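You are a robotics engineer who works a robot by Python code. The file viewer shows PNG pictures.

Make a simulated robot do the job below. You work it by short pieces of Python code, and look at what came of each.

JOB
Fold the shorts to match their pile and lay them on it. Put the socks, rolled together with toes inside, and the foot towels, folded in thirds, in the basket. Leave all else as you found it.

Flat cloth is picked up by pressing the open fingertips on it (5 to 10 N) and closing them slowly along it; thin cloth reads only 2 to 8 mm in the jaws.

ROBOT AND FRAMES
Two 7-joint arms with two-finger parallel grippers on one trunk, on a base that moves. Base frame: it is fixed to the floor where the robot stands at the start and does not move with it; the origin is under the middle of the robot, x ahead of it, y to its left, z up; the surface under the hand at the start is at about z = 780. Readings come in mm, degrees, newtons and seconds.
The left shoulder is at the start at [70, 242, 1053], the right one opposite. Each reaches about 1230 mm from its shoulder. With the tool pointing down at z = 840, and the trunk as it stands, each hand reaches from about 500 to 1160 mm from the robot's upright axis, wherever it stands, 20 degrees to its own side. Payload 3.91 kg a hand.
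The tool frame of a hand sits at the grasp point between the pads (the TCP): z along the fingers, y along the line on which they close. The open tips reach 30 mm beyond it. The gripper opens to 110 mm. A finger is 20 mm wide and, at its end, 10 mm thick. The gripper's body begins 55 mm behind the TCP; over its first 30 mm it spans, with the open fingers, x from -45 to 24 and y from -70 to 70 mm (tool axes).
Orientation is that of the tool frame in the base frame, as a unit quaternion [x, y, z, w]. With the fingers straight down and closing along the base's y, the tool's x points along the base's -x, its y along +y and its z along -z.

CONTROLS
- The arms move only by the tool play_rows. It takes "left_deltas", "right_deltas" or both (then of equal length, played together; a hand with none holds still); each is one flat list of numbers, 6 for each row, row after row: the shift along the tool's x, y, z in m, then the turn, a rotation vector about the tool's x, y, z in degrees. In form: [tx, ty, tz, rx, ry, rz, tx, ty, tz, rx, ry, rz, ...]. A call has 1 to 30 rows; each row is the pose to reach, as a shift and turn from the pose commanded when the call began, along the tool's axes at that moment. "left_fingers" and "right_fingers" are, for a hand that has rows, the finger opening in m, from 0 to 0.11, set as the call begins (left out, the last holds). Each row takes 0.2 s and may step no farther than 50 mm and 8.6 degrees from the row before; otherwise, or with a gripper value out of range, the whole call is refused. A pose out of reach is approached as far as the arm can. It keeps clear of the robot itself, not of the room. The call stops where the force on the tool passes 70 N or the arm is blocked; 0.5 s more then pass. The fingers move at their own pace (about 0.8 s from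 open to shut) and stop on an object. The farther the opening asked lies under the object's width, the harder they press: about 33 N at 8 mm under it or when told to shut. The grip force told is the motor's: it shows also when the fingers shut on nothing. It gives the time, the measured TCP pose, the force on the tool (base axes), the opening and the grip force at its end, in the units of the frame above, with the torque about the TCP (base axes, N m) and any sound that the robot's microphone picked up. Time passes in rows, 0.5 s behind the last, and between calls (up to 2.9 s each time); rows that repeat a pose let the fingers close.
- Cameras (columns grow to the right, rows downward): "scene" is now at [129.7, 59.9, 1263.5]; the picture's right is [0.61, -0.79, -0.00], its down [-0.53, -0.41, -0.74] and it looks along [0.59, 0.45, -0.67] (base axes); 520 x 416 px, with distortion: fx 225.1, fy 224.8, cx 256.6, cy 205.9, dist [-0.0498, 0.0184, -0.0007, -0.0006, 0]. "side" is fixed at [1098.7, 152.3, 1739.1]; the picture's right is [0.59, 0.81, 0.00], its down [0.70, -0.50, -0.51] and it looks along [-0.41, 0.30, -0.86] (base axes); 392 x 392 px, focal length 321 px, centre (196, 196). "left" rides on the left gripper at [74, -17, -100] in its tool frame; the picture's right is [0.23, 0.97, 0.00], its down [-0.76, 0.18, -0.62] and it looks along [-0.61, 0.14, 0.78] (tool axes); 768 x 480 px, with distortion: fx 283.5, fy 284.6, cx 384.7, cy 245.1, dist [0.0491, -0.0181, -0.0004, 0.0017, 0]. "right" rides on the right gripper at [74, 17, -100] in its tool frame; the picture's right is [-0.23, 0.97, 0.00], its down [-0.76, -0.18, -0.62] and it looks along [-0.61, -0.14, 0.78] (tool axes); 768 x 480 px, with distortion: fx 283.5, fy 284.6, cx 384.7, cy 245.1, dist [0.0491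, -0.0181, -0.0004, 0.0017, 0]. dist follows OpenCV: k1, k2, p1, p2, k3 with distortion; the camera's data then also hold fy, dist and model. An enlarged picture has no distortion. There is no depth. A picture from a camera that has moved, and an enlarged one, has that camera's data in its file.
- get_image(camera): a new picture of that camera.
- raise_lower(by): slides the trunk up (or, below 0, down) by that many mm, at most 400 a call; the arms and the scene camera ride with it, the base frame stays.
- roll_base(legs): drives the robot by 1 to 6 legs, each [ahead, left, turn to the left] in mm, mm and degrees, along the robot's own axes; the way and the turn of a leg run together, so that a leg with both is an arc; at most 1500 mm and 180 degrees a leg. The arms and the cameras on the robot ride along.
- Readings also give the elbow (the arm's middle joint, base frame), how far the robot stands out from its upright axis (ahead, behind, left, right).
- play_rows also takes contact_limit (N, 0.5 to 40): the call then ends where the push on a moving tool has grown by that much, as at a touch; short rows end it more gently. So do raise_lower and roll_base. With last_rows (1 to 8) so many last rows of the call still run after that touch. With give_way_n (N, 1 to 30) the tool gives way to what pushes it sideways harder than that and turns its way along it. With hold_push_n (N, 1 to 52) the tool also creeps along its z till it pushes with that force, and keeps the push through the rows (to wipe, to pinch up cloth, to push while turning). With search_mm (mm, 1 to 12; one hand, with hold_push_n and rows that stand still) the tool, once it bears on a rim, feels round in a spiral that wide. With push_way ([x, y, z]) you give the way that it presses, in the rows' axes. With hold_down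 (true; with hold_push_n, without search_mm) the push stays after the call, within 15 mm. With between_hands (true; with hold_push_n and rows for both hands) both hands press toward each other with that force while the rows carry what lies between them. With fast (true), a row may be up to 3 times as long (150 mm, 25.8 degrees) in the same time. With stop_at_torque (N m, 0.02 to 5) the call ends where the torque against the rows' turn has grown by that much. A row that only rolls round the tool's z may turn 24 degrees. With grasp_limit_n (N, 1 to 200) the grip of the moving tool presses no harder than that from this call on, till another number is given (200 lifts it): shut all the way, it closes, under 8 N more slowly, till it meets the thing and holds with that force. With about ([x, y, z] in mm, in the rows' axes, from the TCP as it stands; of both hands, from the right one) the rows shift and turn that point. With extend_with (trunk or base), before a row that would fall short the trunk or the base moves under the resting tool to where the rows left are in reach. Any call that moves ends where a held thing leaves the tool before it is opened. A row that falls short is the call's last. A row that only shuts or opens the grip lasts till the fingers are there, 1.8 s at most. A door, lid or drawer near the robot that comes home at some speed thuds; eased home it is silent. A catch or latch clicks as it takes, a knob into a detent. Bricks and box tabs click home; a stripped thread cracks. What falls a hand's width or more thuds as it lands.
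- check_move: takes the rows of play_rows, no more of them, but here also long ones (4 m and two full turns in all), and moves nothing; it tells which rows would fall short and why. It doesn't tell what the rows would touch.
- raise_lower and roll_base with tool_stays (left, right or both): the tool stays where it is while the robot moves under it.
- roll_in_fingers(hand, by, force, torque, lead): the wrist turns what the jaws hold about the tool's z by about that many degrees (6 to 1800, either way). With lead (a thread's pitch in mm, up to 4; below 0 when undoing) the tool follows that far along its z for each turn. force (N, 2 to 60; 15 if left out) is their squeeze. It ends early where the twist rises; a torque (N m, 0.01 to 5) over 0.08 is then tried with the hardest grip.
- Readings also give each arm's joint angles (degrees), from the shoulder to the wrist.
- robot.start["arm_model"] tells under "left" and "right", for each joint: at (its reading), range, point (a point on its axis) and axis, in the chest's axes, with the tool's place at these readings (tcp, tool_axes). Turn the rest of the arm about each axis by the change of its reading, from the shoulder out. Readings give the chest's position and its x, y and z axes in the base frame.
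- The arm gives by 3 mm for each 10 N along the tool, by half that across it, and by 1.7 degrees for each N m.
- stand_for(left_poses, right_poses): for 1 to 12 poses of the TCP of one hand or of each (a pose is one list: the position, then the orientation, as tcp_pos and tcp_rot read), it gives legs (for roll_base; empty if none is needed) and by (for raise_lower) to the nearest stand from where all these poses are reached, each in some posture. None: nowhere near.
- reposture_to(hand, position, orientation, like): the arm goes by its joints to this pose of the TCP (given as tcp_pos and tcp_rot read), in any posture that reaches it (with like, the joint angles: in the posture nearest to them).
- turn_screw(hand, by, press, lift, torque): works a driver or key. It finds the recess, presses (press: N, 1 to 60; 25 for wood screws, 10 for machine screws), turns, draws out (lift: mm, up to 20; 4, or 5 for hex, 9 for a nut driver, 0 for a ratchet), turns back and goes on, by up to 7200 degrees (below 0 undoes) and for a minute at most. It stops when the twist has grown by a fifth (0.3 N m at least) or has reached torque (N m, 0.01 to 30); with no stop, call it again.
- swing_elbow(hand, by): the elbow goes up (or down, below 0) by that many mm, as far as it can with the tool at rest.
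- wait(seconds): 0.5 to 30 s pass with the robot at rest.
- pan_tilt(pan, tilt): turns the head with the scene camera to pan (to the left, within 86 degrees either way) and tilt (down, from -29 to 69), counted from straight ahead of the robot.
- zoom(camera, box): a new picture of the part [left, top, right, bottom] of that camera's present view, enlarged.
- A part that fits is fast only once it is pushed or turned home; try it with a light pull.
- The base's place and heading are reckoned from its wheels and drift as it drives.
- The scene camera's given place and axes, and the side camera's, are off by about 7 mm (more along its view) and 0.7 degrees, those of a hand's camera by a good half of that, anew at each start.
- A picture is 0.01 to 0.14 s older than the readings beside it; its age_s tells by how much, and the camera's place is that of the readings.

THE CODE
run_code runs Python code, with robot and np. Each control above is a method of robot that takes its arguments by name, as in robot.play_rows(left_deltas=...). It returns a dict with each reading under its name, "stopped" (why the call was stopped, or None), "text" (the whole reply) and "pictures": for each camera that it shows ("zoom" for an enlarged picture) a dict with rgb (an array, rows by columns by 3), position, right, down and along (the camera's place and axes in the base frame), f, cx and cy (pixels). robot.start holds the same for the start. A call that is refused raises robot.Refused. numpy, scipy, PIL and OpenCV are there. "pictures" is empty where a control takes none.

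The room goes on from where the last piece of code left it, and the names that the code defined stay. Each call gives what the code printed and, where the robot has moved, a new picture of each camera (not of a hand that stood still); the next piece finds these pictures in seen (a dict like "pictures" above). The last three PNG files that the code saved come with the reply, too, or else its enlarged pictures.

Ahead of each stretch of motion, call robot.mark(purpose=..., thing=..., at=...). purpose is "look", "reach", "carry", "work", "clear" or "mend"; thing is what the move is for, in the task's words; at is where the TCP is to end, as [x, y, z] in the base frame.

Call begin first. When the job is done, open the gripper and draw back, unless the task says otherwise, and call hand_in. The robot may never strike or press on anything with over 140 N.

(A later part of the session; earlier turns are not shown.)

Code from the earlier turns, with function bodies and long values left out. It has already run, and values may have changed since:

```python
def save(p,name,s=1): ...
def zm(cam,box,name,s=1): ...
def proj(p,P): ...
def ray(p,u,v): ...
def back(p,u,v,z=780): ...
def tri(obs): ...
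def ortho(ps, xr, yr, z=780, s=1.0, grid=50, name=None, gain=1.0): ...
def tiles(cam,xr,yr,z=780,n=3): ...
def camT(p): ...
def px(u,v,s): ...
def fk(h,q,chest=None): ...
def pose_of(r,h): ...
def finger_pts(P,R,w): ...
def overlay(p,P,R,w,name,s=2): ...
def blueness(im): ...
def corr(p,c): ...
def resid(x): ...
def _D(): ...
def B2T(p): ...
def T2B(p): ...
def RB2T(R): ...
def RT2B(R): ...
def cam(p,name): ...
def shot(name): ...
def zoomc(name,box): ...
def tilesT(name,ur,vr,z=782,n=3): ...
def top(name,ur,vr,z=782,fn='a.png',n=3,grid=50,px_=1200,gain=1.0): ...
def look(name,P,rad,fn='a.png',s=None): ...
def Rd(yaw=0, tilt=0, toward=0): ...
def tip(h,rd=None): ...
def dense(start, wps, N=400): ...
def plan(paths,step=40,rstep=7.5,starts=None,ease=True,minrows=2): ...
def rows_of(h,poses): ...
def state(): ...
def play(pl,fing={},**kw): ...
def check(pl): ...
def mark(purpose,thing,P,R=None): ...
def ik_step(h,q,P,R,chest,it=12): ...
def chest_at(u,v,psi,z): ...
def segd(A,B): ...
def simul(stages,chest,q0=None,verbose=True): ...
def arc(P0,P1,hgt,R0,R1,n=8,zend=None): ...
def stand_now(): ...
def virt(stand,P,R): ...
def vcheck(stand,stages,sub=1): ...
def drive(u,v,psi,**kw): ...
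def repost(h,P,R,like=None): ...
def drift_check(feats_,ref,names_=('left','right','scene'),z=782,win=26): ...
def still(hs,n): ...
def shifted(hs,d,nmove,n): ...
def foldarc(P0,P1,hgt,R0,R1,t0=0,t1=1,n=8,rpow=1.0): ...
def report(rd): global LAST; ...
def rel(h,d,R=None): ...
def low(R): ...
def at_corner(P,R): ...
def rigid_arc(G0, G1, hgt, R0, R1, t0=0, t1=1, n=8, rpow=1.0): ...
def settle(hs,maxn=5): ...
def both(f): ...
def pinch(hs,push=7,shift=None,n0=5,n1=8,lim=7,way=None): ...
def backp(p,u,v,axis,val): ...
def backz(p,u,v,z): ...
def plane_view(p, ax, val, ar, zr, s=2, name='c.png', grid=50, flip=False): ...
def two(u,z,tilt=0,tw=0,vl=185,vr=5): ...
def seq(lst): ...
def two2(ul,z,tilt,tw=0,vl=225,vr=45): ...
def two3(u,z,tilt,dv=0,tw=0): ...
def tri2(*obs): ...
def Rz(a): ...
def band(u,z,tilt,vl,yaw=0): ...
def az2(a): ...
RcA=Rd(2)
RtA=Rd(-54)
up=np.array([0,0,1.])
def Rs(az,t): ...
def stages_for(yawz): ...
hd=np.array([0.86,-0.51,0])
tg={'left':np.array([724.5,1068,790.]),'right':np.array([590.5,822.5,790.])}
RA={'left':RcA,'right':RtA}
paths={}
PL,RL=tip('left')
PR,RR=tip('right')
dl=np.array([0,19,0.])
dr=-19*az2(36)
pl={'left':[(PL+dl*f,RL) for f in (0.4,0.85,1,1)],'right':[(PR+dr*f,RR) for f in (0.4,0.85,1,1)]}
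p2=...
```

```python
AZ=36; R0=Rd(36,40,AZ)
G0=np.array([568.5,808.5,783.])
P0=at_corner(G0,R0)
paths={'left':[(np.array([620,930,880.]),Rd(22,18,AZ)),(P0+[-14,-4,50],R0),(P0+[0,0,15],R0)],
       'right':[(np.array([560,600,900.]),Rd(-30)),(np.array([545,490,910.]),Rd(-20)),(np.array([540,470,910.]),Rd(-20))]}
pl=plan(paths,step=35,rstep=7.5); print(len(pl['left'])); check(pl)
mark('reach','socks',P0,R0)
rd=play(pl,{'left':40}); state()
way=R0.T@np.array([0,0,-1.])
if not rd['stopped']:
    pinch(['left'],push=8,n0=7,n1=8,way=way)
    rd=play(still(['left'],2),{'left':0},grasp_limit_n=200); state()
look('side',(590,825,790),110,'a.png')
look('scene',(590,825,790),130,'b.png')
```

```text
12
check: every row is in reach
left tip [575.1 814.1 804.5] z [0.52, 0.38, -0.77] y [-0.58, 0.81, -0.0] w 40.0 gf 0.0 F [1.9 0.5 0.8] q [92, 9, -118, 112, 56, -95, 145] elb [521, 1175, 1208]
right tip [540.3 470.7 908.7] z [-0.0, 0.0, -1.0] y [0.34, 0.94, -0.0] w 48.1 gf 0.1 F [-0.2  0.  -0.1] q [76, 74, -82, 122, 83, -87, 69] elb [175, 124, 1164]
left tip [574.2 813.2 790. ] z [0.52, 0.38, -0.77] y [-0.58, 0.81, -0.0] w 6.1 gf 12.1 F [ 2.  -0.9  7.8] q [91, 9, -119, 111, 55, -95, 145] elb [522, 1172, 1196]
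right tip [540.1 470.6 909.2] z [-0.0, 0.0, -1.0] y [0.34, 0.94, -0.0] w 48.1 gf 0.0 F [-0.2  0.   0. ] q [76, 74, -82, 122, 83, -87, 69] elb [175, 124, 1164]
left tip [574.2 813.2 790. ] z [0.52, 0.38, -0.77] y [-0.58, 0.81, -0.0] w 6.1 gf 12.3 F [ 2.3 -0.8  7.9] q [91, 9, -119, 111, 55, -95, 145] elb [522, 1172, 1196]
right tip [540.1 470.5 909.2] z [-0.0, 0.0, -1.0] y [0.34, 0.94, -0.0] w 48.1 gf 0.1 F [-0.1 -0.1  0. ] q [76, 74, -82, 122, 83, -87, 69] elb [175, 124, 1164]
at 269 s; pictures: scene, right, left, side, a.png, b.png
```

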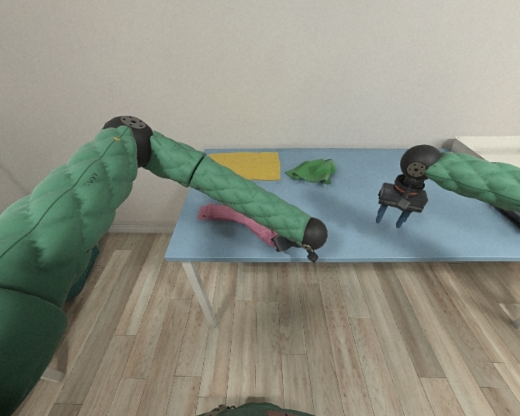

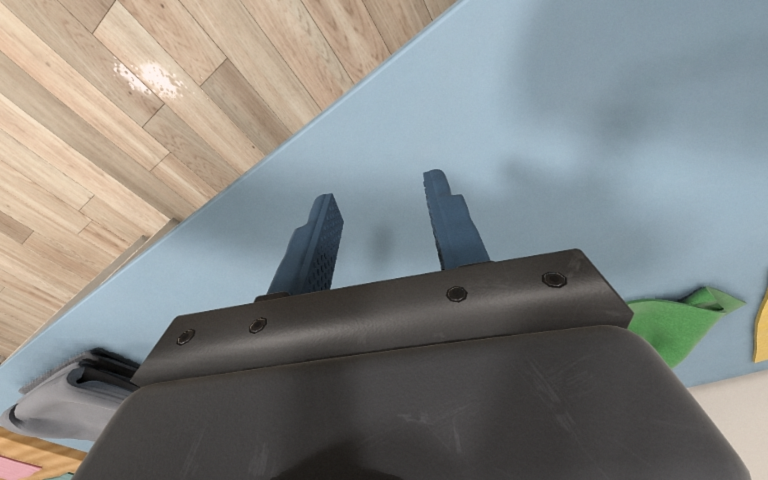

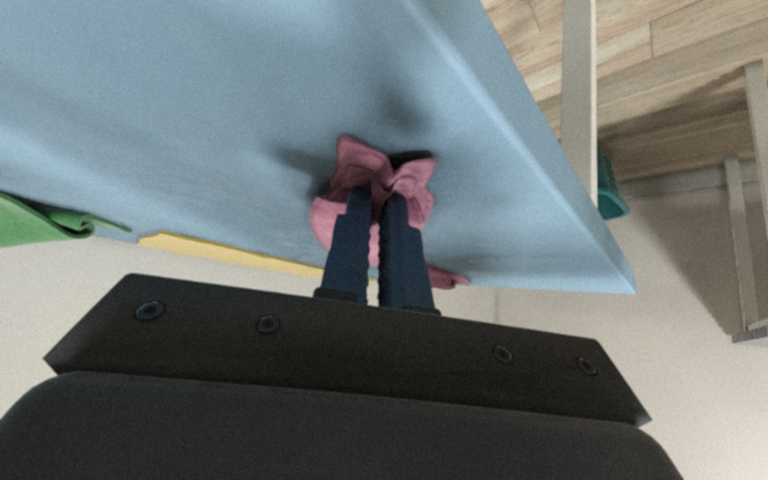

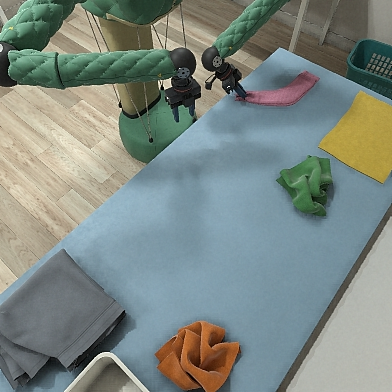

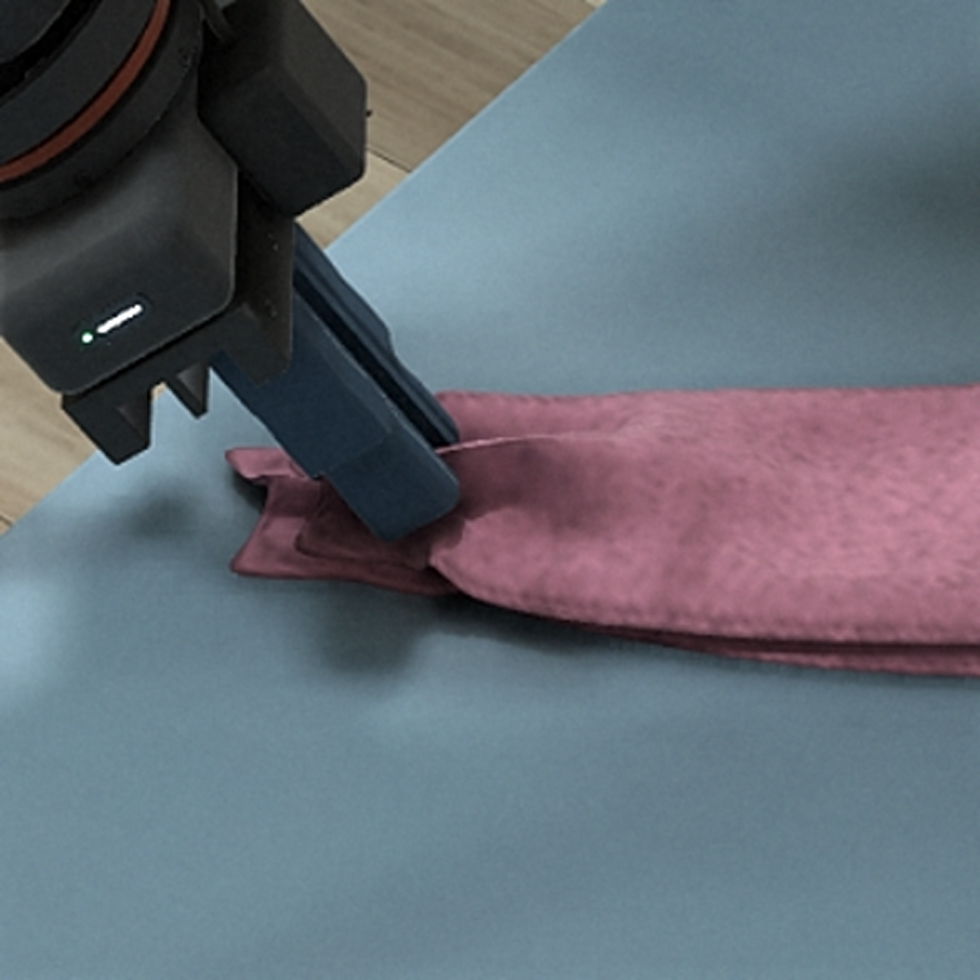

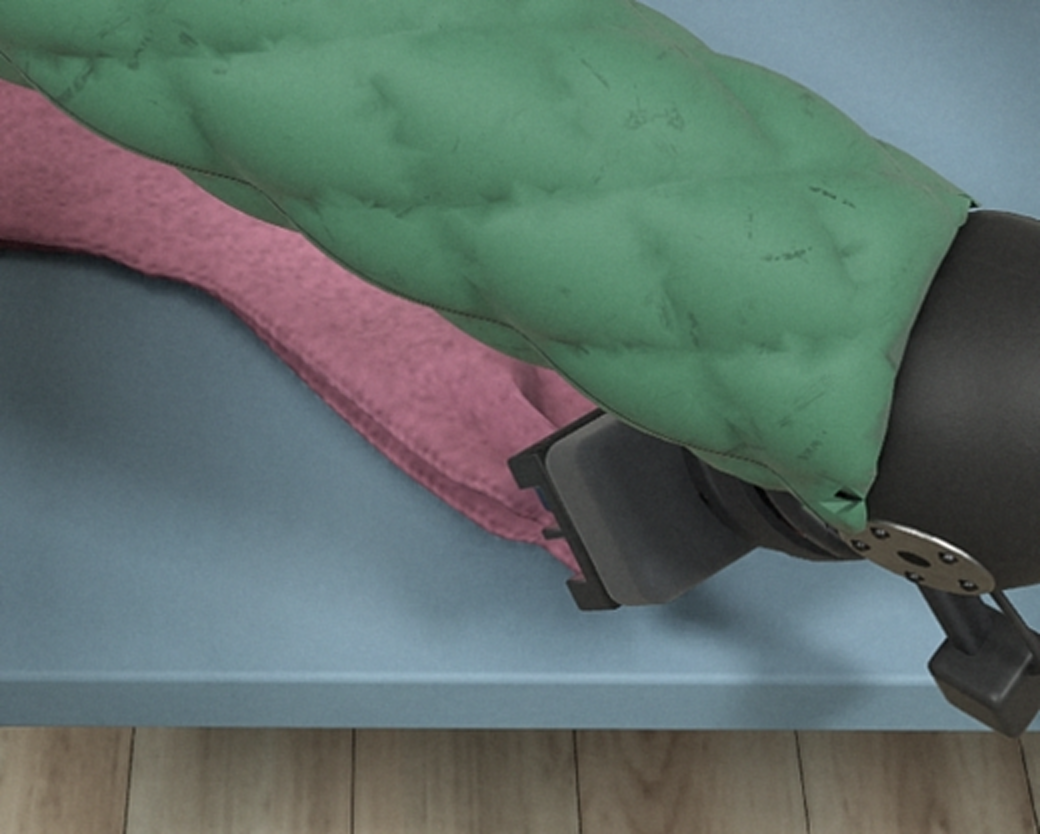

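```python
P,R=tip('left'); G0=P+low(R); R1=Rd(36,-64,AZ)
G1=G0+92*az2(AZ); G1[2]=818
path=rigid_arc(G0,G1,30,R,R1,n=10,rpow=0.8)
pl=plan({'left':path},step=14,rstep=7.5); print(len(pl['left'])); check(pl)
mark('work','socks',*path[-1])
rd=play(pl); state()
look('side',(620,845,795),110,'a.png')
look('scene',(620,845,795),130,'b.png')
```

```text
15
check: every row is in reach
left tip [646.  865.6 806.7] z [-0.72, -0.53, -0.44] y [-0.59, 0.81, 0.0] w 5.0 gf 32.9 F [-3.2  3.4  0.2] q [68, 26, -85, 74, 135, -90, 78] elb [445, 1326, 1015]
right tip [540.2 470.7 909.1] z [-0.0, 0.0, -1.0] y [0.34, 0.94, -0.0] w 48.1 gf 0.0 F [-0.3 -0.2  0. ] q [77, 74, -83, 122, 84, -87, 69] elb [173, 123, 1167]
at 273 s; pictures: scene, left, side, a.png, b.png
```

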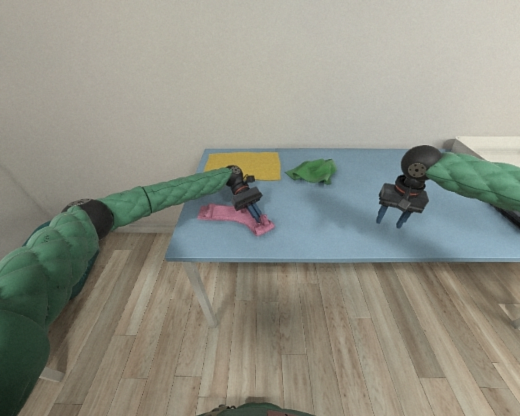

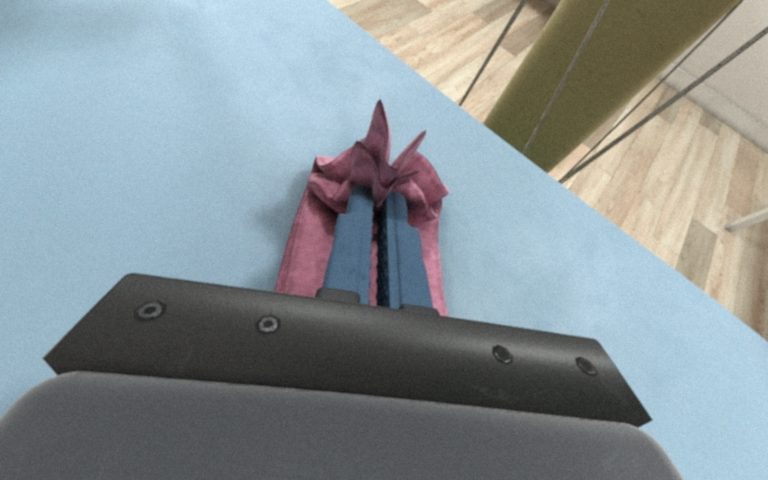

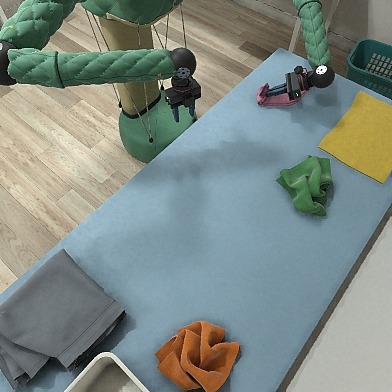

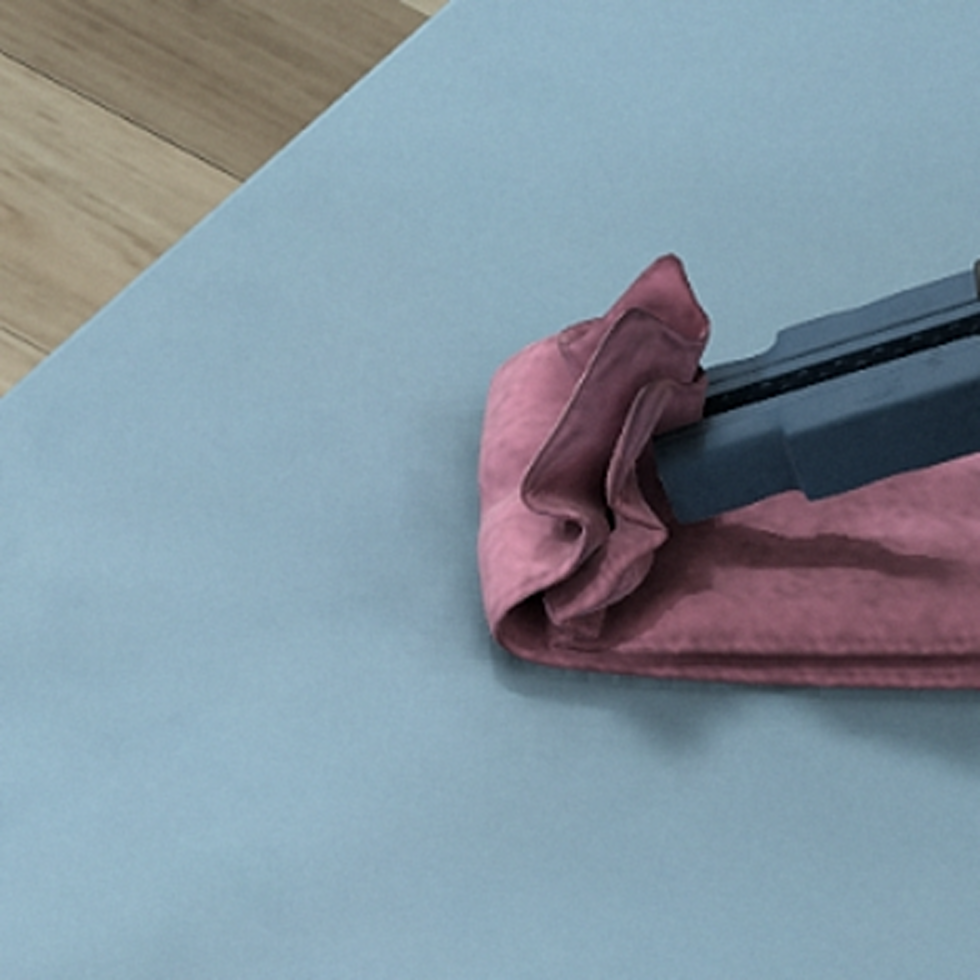

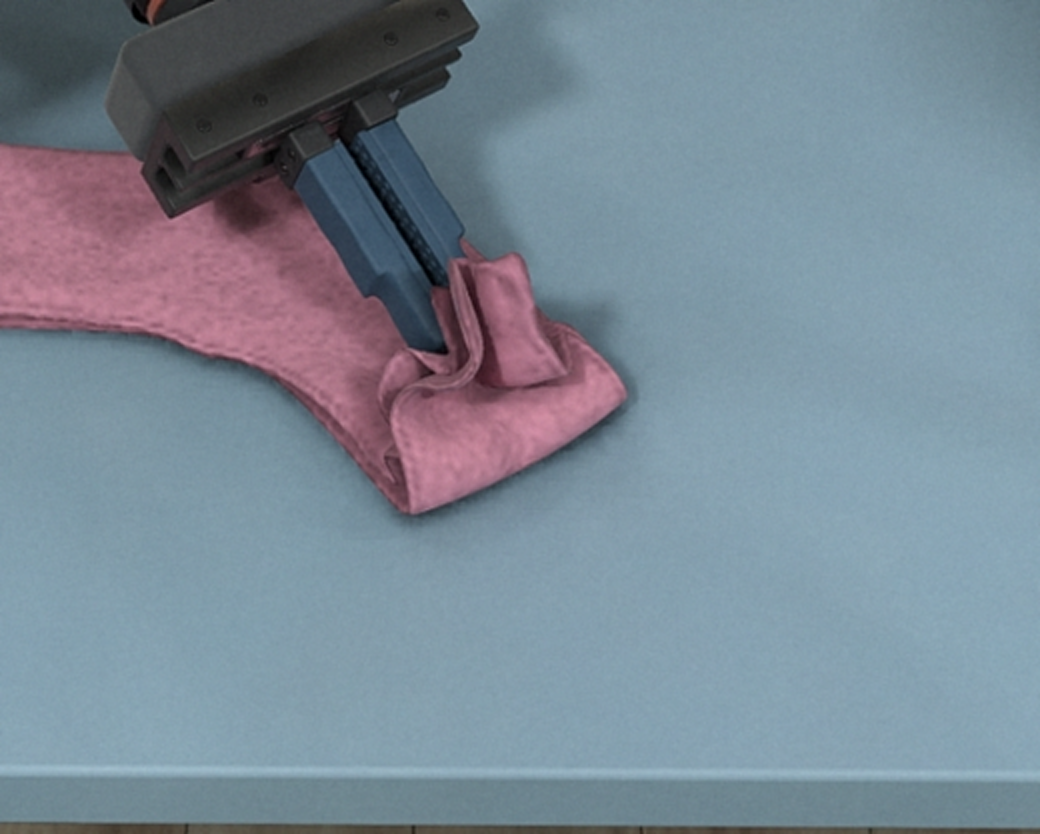

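```python
P,R=tip('left'); a=az2(AZ)
mark('work','socks',P+14*a,R)
rd=play(plan({'left':[(P+14*a-2*up,R)]},step=8))
P,R=tip('left')
mark('clear','socks',P+40*a+45*up,R)
pl=[(P+a*k,R) for k in (1,3,8)]+plan({'left':[(P+32*a+6*up,R),(P+40*a+50*up,Rd(25,-50,AZ))]},step=16,starts={'left':(P+8*a,R)})['left']
rd=play({'left':pl},{'left':56}); state()
look('side',(630,855,795),110,'a.png')
look('scene',(630,855,795),130,'b.png')
```

```text
left tip [690.  896.4 854.7] z [-0.62, -0.45, -0.64] y [-0.48, 0.87, -0.15] w 56.2 gf 0.0 F [-2.7  2.4 -0.3] q [74, 28, -85, 76, 126, -91, 70] elb [456, 1340, 1066]
right tip [540.3 470.6 909.1] z [-0.0, 0.0, -1.0] y [0.34, 0.94, -0.0] w 48.1 gf 0.0 F [-0.3 -0.2  0.1] q [77, 74, -83, 122, 84, -87, 69] elb [173, 123, 1167]
at 281 s; pictures: scene, left, side, a.png, b.png
```

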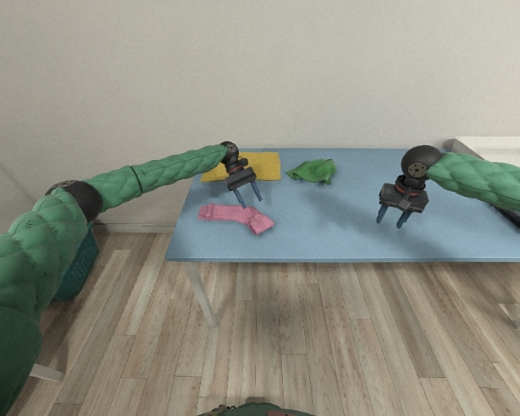

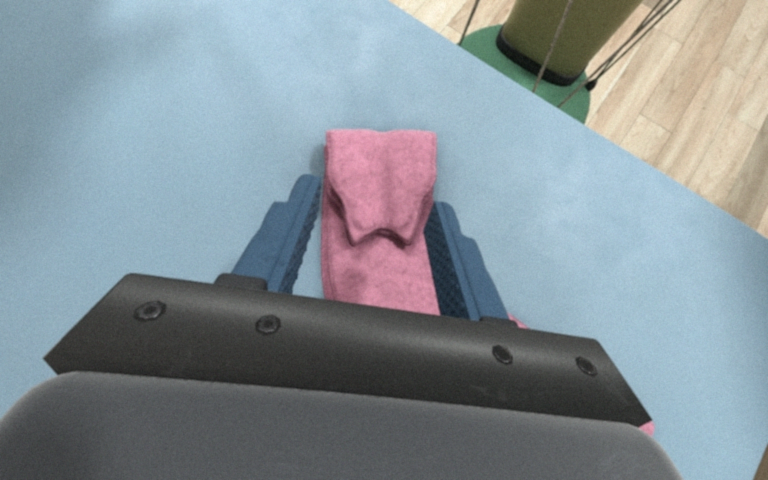

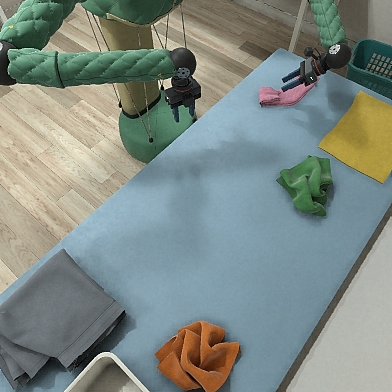

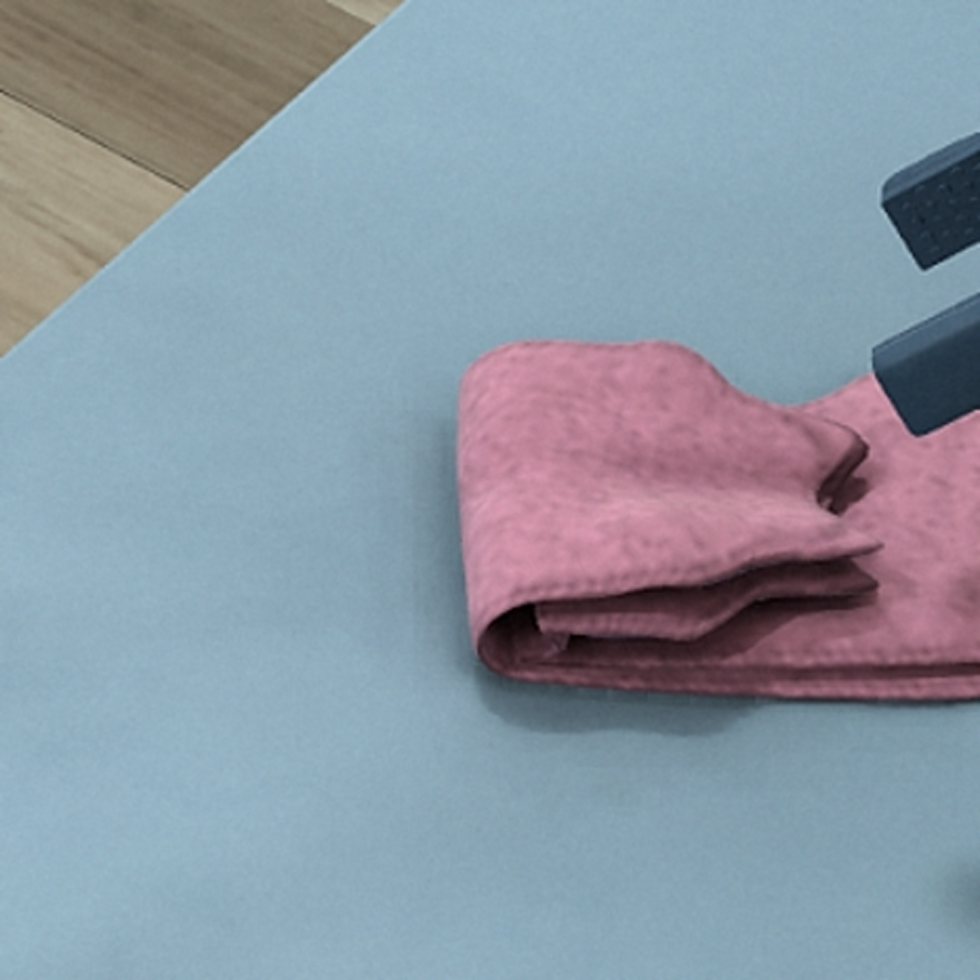

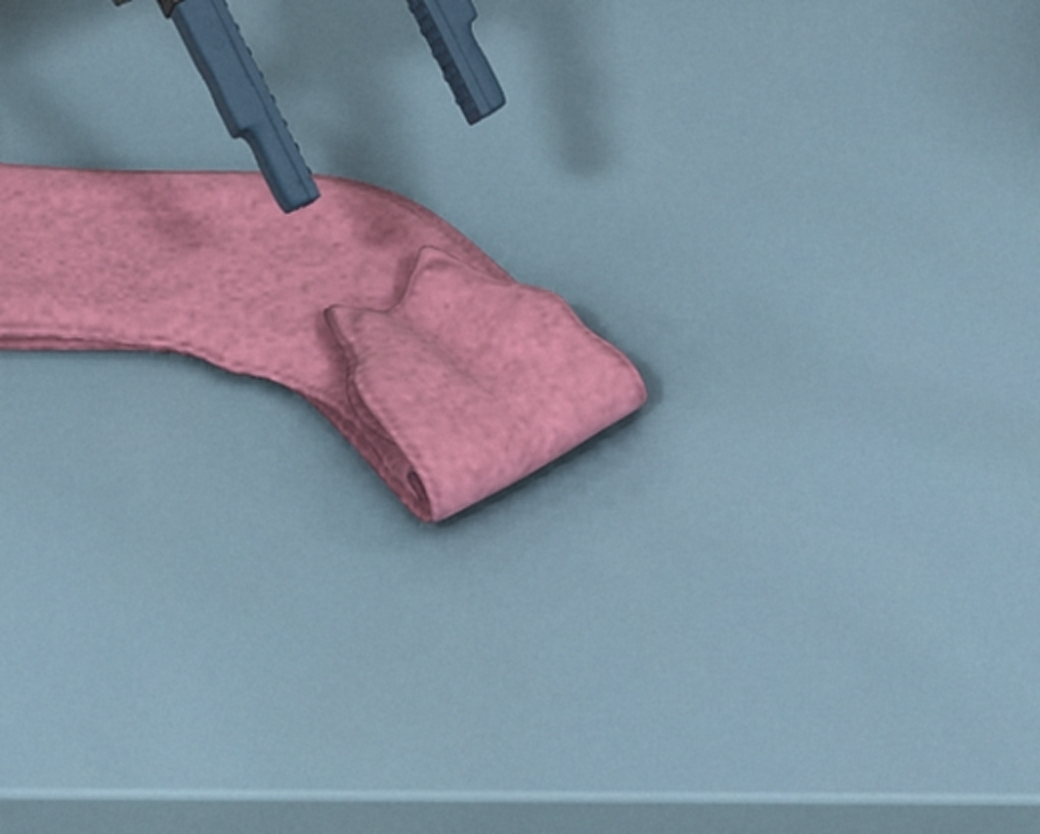

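```python
ps=look('side',(630,855,795),110,'a.png'); pc=look('scene',(630,855,795),130,'b.png'); plf=look('left',(640,860,795),90,'c.png')
for nm,obs in dict(tipR=((ps,882,546),(pc,428,247)),tipL=((ps,865,445),(pc,327,308)),notch=((ps,820,495),(pc,388,310)),backR=((ps,478,650),(pc,646,395)),backL=((ps,462,375),(pc,433,505)),topR=((ps,530,600),(pc,625,355))).items():
    X,r=tri2(*obs); print(nm,X.round(1),r,'s',round(float((X-[539,788,0])@az2(36)),1),'t',round(float((X-[539,788,0])@az2(126)),1))
```

```text
tipR [705.  888.5 801.6] [2.3 2.3] s 193.3 t -16.3
tipL [681.9 921.2 795.1] [1.8 1.8] s 193.9 t 23.8
notch [682.3 901.3 794.3] [2.2 2.2] s 182.6 t 7.4
backR [648.6 816.8 789.3] [1.6 1.6] s 105.6 t -41.1
backL [597.7 884.2 793.5] [0.9 0.9] s 104.0 t 43.3
topR [654.5 824.1 802.1] [1.9 1.9] s 114.7 t -38.7
at 281 s; pictures: a.png, b.png, c.png
```

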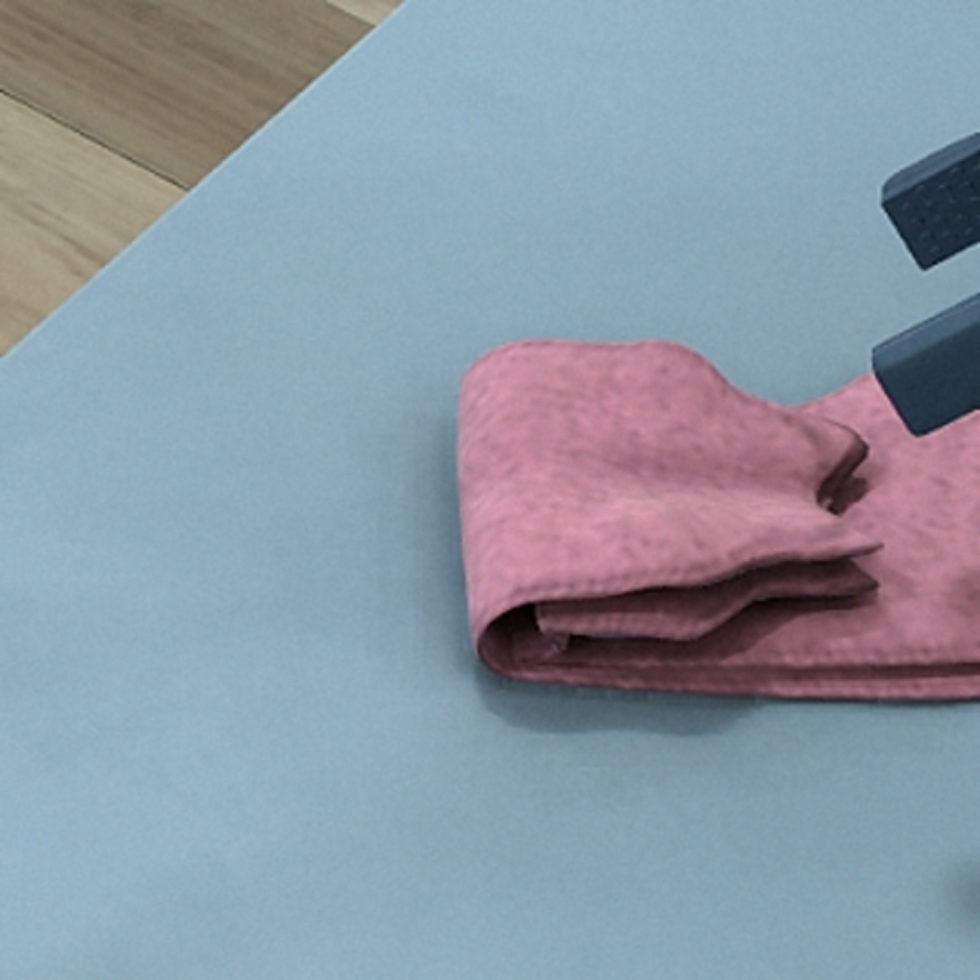

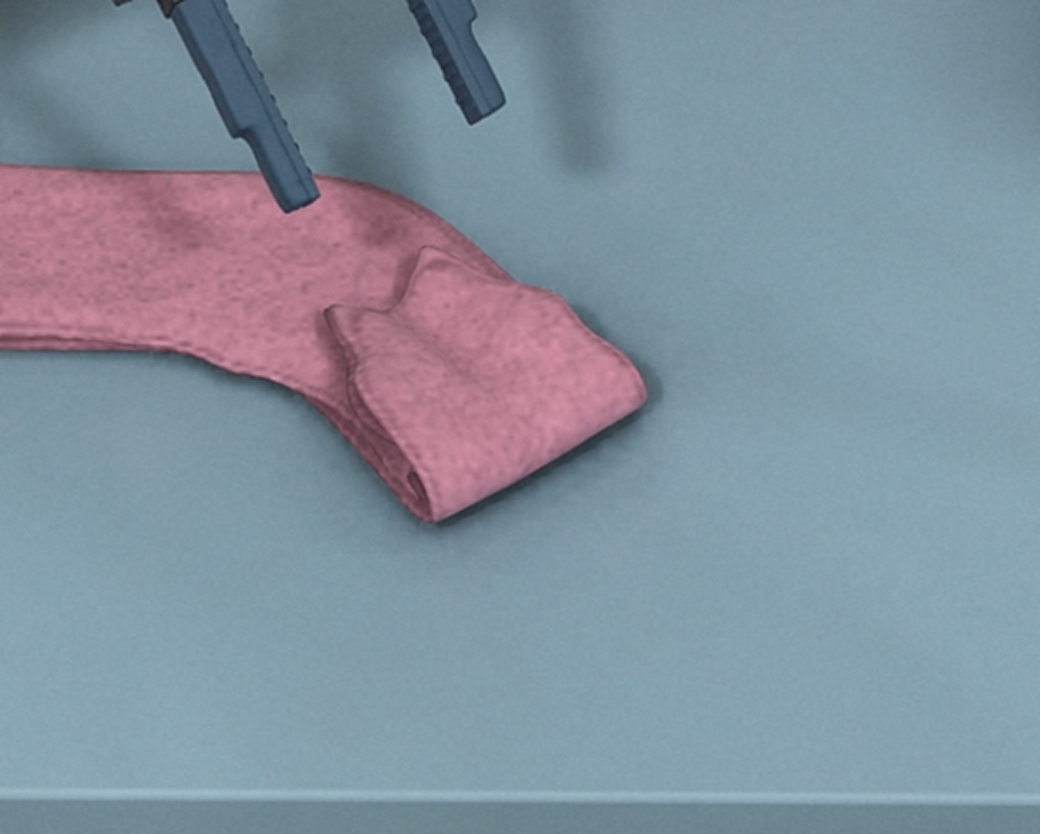

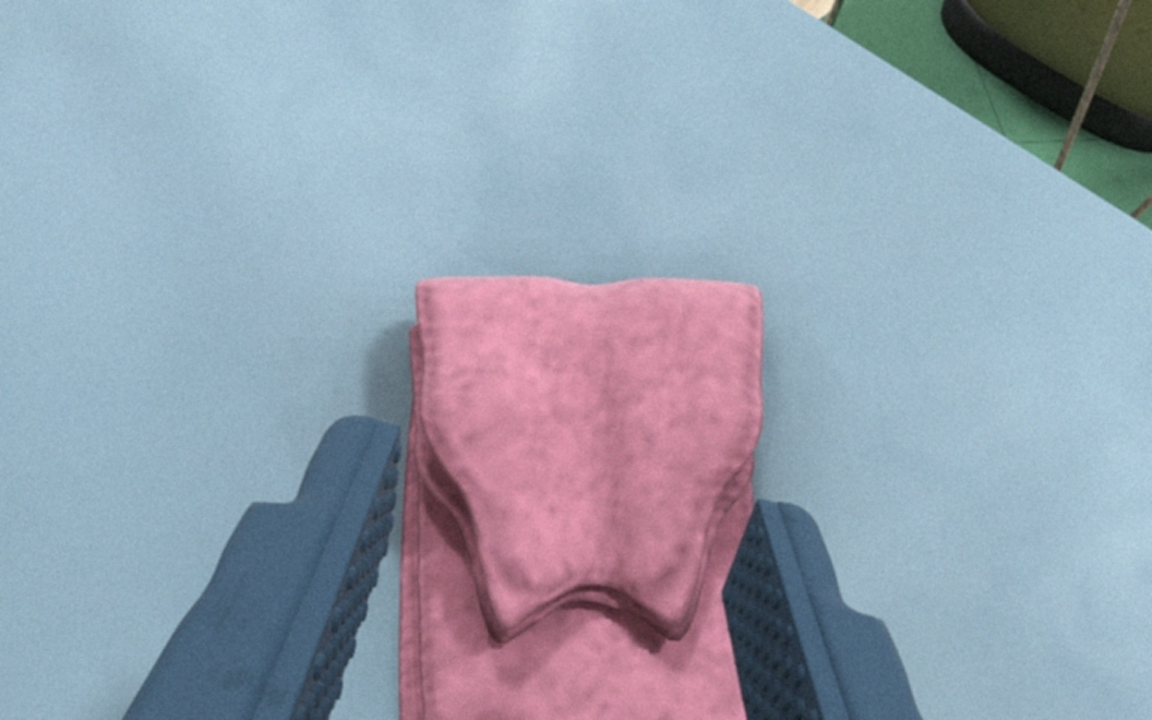

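```python
O=np.array([539,788,0.])
def S(s,t,z): return O+s*az2(36)+t*az2(126)+z*up
Rv=Rs(36,0)
pl=plan({'left':[(S(160,4,850),Rd(-25,-14,36)),(S(143,4,822),Rv),(S(142,4,790),Rv)]},step=18,rstep=7.5); print(len(pl['left'])); check(pl)
mark('reach','socks',S(142,4,790),Rv)
rd=play(pl,{'left':96}); state()
look('left',S(142,4,790),80,'a.png')
look('side',S(142,4,790),110,'b.png')
```

```text
16
check: every row is in reach
left tip [651.5 875.  790.1] z [-0.0, 0.0, -1.0] y [0.81, 0.59, 0.0] w 96.1 gf 0.0 F [ 0.1 -0.   0.3] q [80, 27, -97, 100, 78, -80, 20] elb [468, 1337, 1110]
right tip [540.1 470.6 909.2] z [-0.0, 0.0, -1.0] y [0.34, 0.94, -0.0] w 48.1 gf 0.1 F [-0.1 -0.3  0. ] q [77, 74, -83, 122, 84, -87, 69] elb [174, 123, 1167]
at 284 s; pictures: scene, left, side, a.png, b.png
```

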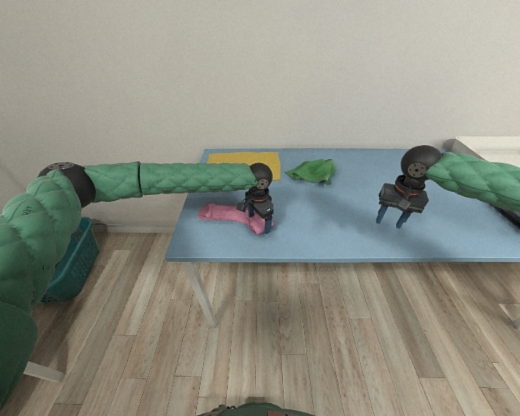

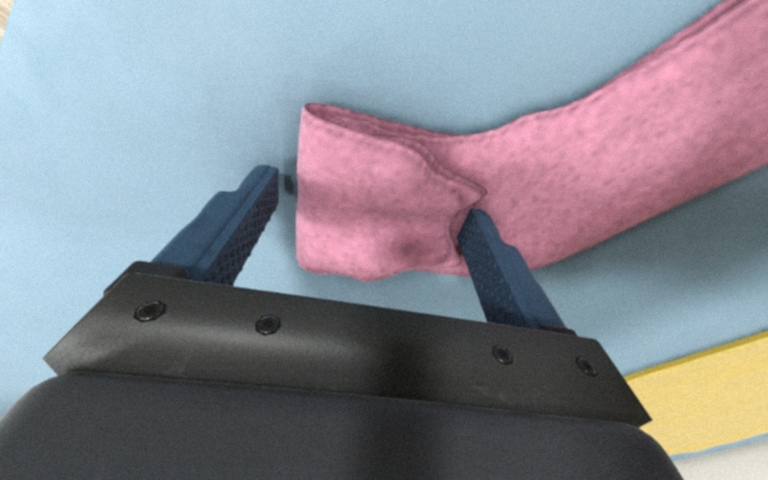

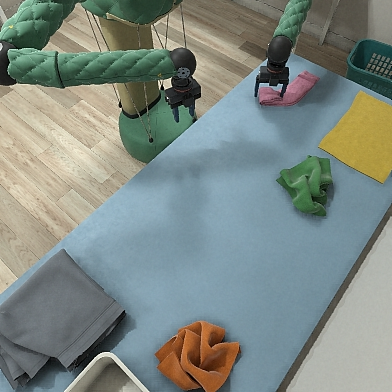

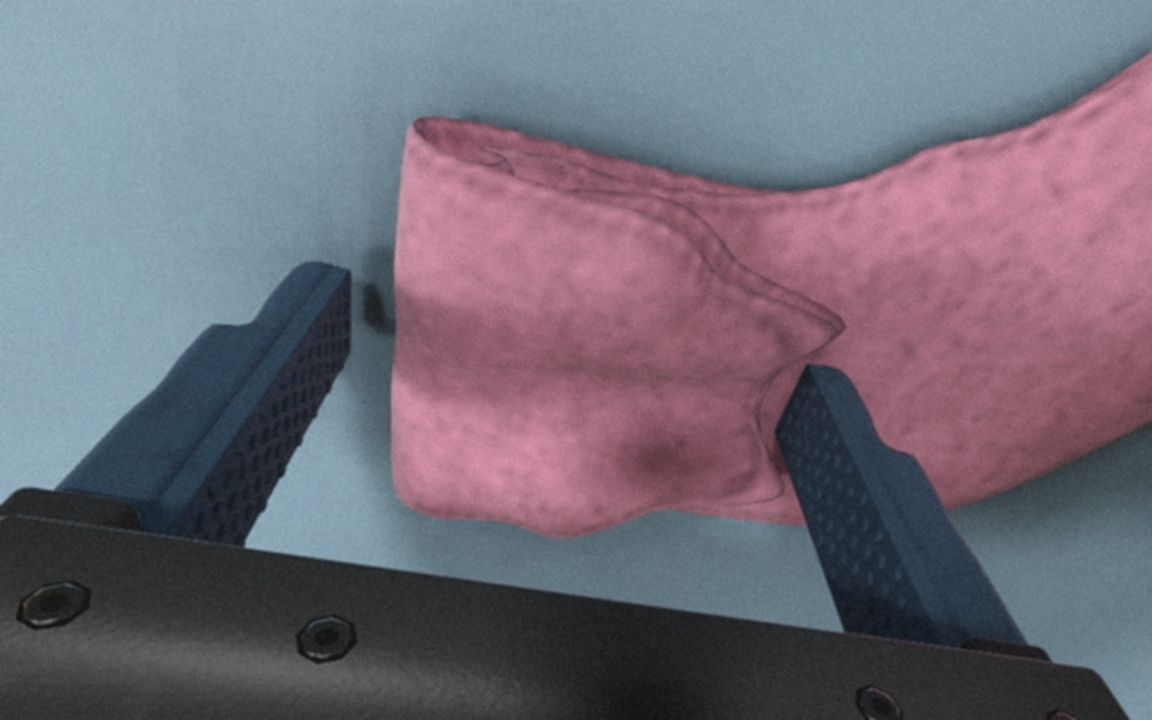

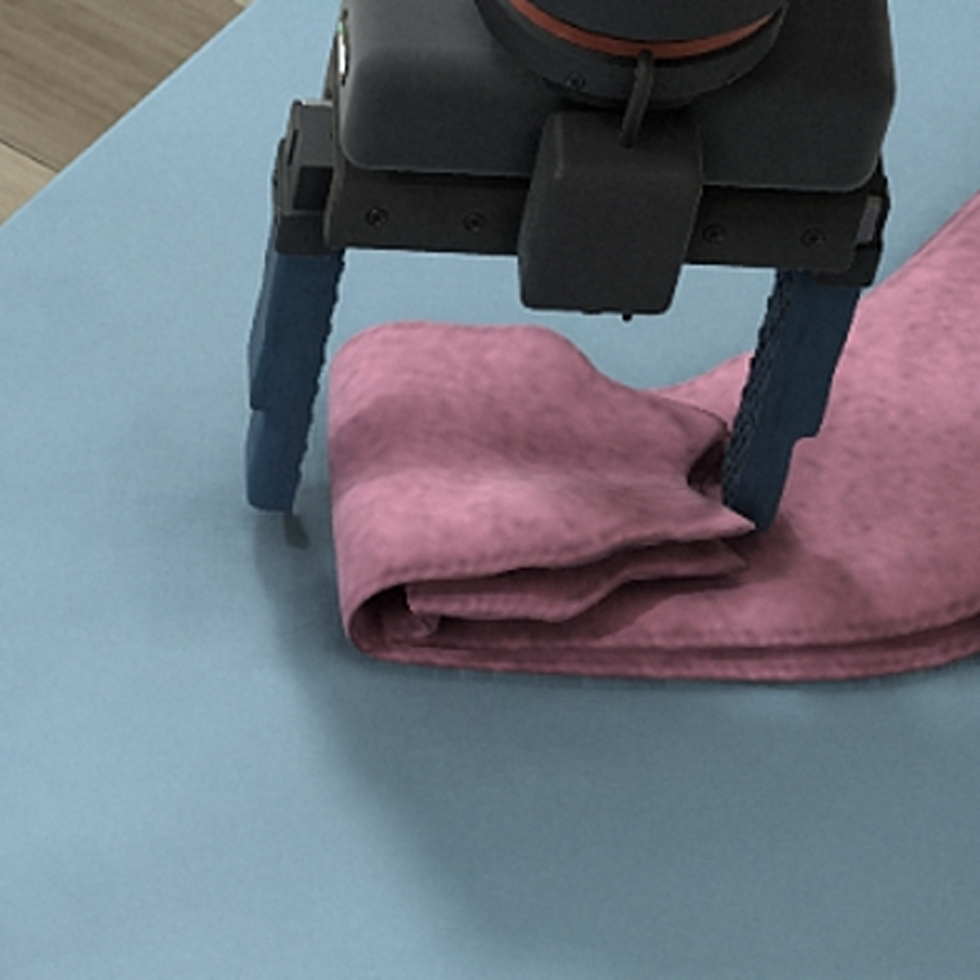

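```python
mark('work','socks',S(127,4,788.5),Rv)
P,R=tip('left')
tgt=S(127,4,788.3)
pl=[(P+(tgt-P)*np.array([f,f,min(1,2*f)]),Rv) for f in (0.4,0.8,1,1,1)]
rd=play({'left':pl},{'left':62},grasp_limit_n=7); state()
look('left',S(127,4,795),80,'a.png')
look('side',S(127,4,795),110,'b.png')
```

```text
left tip [639.2 866.2 787.5] z [0.0, -0.01, -1.0] y [0.81, 0.59, -0.0] w 75.3 gf 0.0 F [ 0.1  0.1 -0.1] q [79, 27, -97, 101, 78, -80, 21] elb [468, 1336, 1105]
right tip [540.1 470.6 909.1] z [-0.0, 0.0, -1.0] y [0.34, 0.94, -0.0] w 48.1 gf 0.0 F [-0.  -0.2  0.1] q [77, 74, -83, 122, 84, -87, 69] elb [174, 123, 1167]
at 287 s; pictures: scene, left, side, a.png, b.png
```

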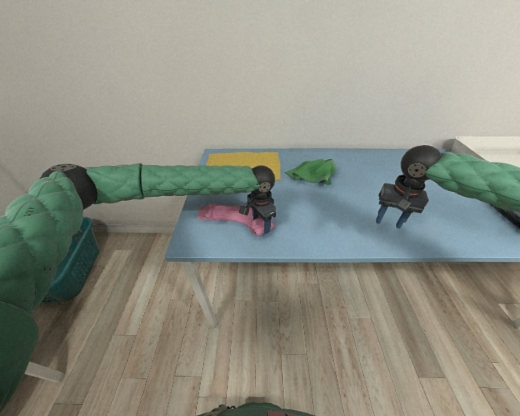

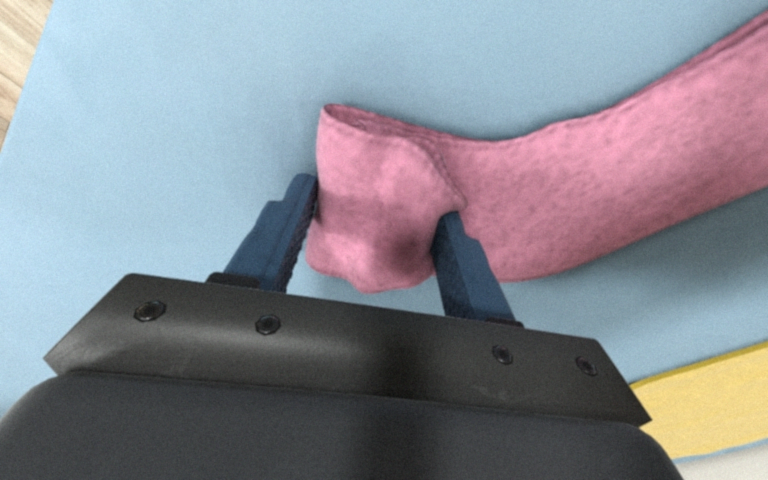

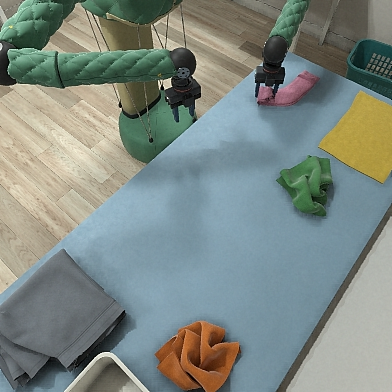

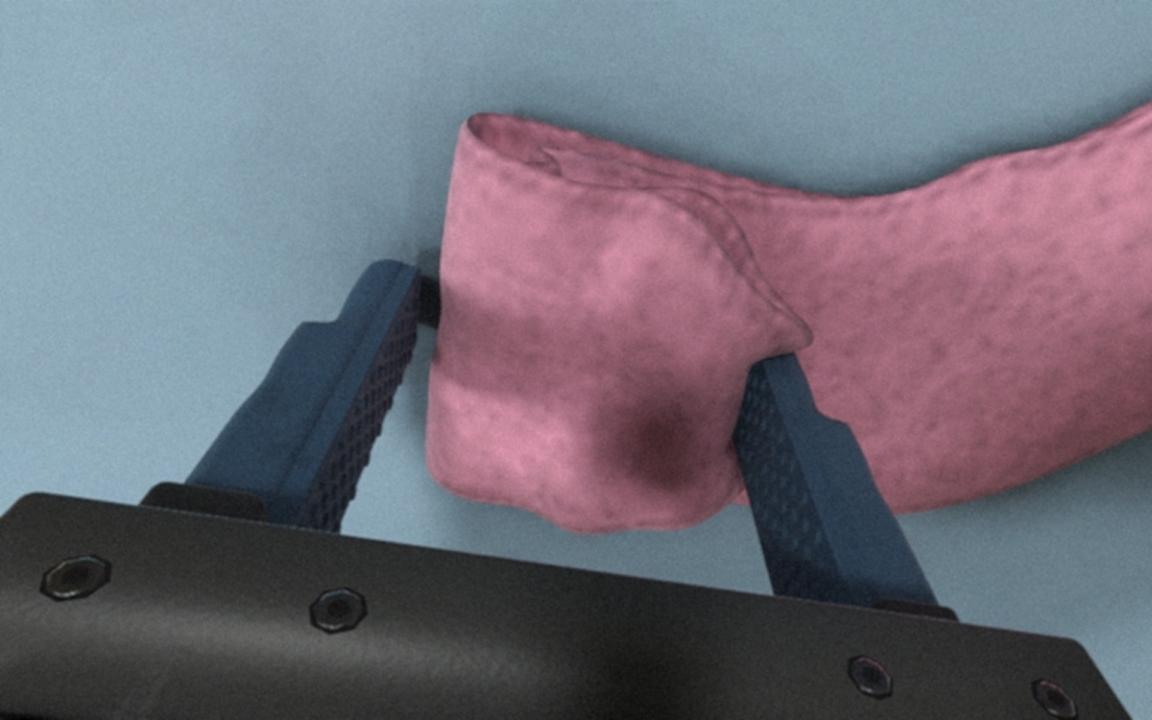

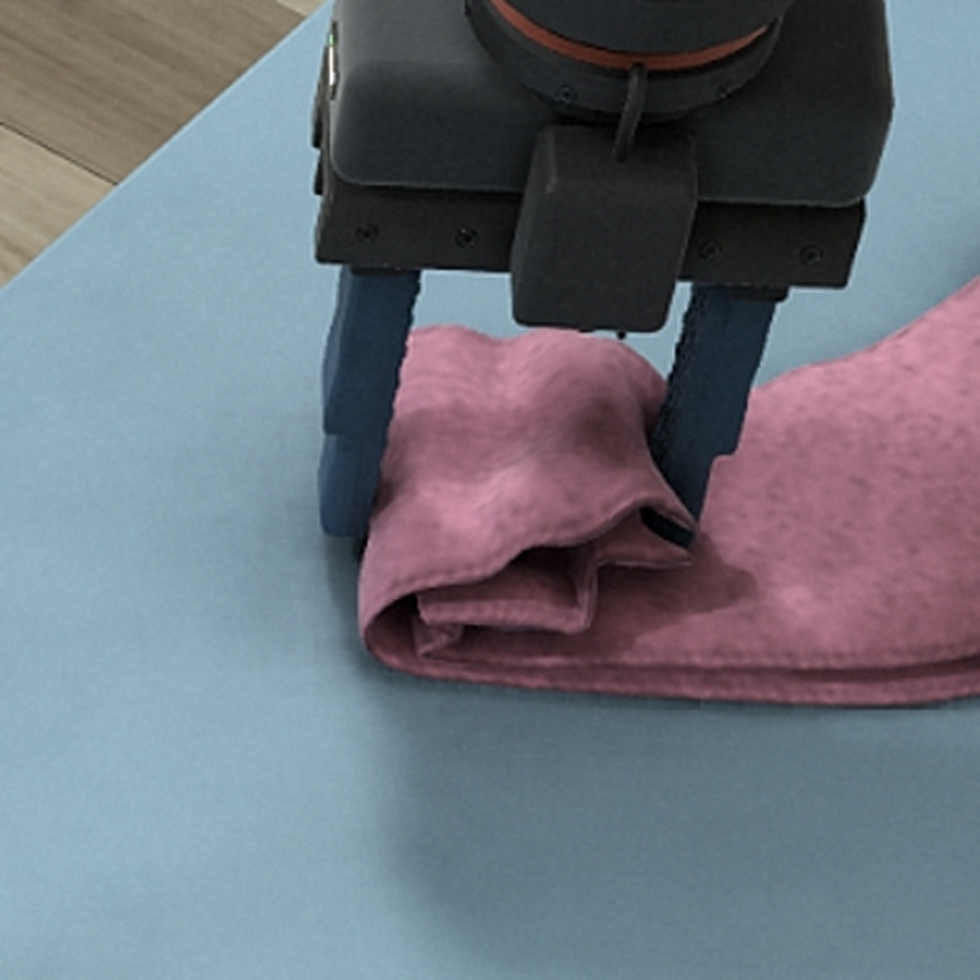

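```python
P,R=tip('left'); tgt=S(105,4,788.3)
mark('work','socks',tgt,Rv)
pl=[(P+(tgt-P)*min(1,(i+1)/14),Rv) for i in range(17)]
rd=play({'left':pl},{'left':0},grasp_limit_n=7); state()
look('left',S(110,4,805),80,'a.png')
look('side',S(110,4,800),110,'b.png')
look('scene',S(110,4,800),130,'c.png')
```

```text
left tip [621.6 852.3 788.6] z [0.0, 0.01, -1.0] y [0.81, 0.59, 0.0] w 10.9 gf 7.3 F [0.1 0.5 0.2] q [79, 26, -98, 103, 77, -80, 24] elb [473, 1325, 1107]
right tip [540.1 470.6 909.2] z [-0.0, 0.0, -1.0] y [0.34, 0.94, -0.0] w 48.1 gf 0.0 F [-0.1 -0.3  0. ] q [77, 74, -83, 122, 83, -87, 69] elb [174, 123, 1167]
at 291 s; pictures: scene, left, side, a.png, b.png, c.png
```

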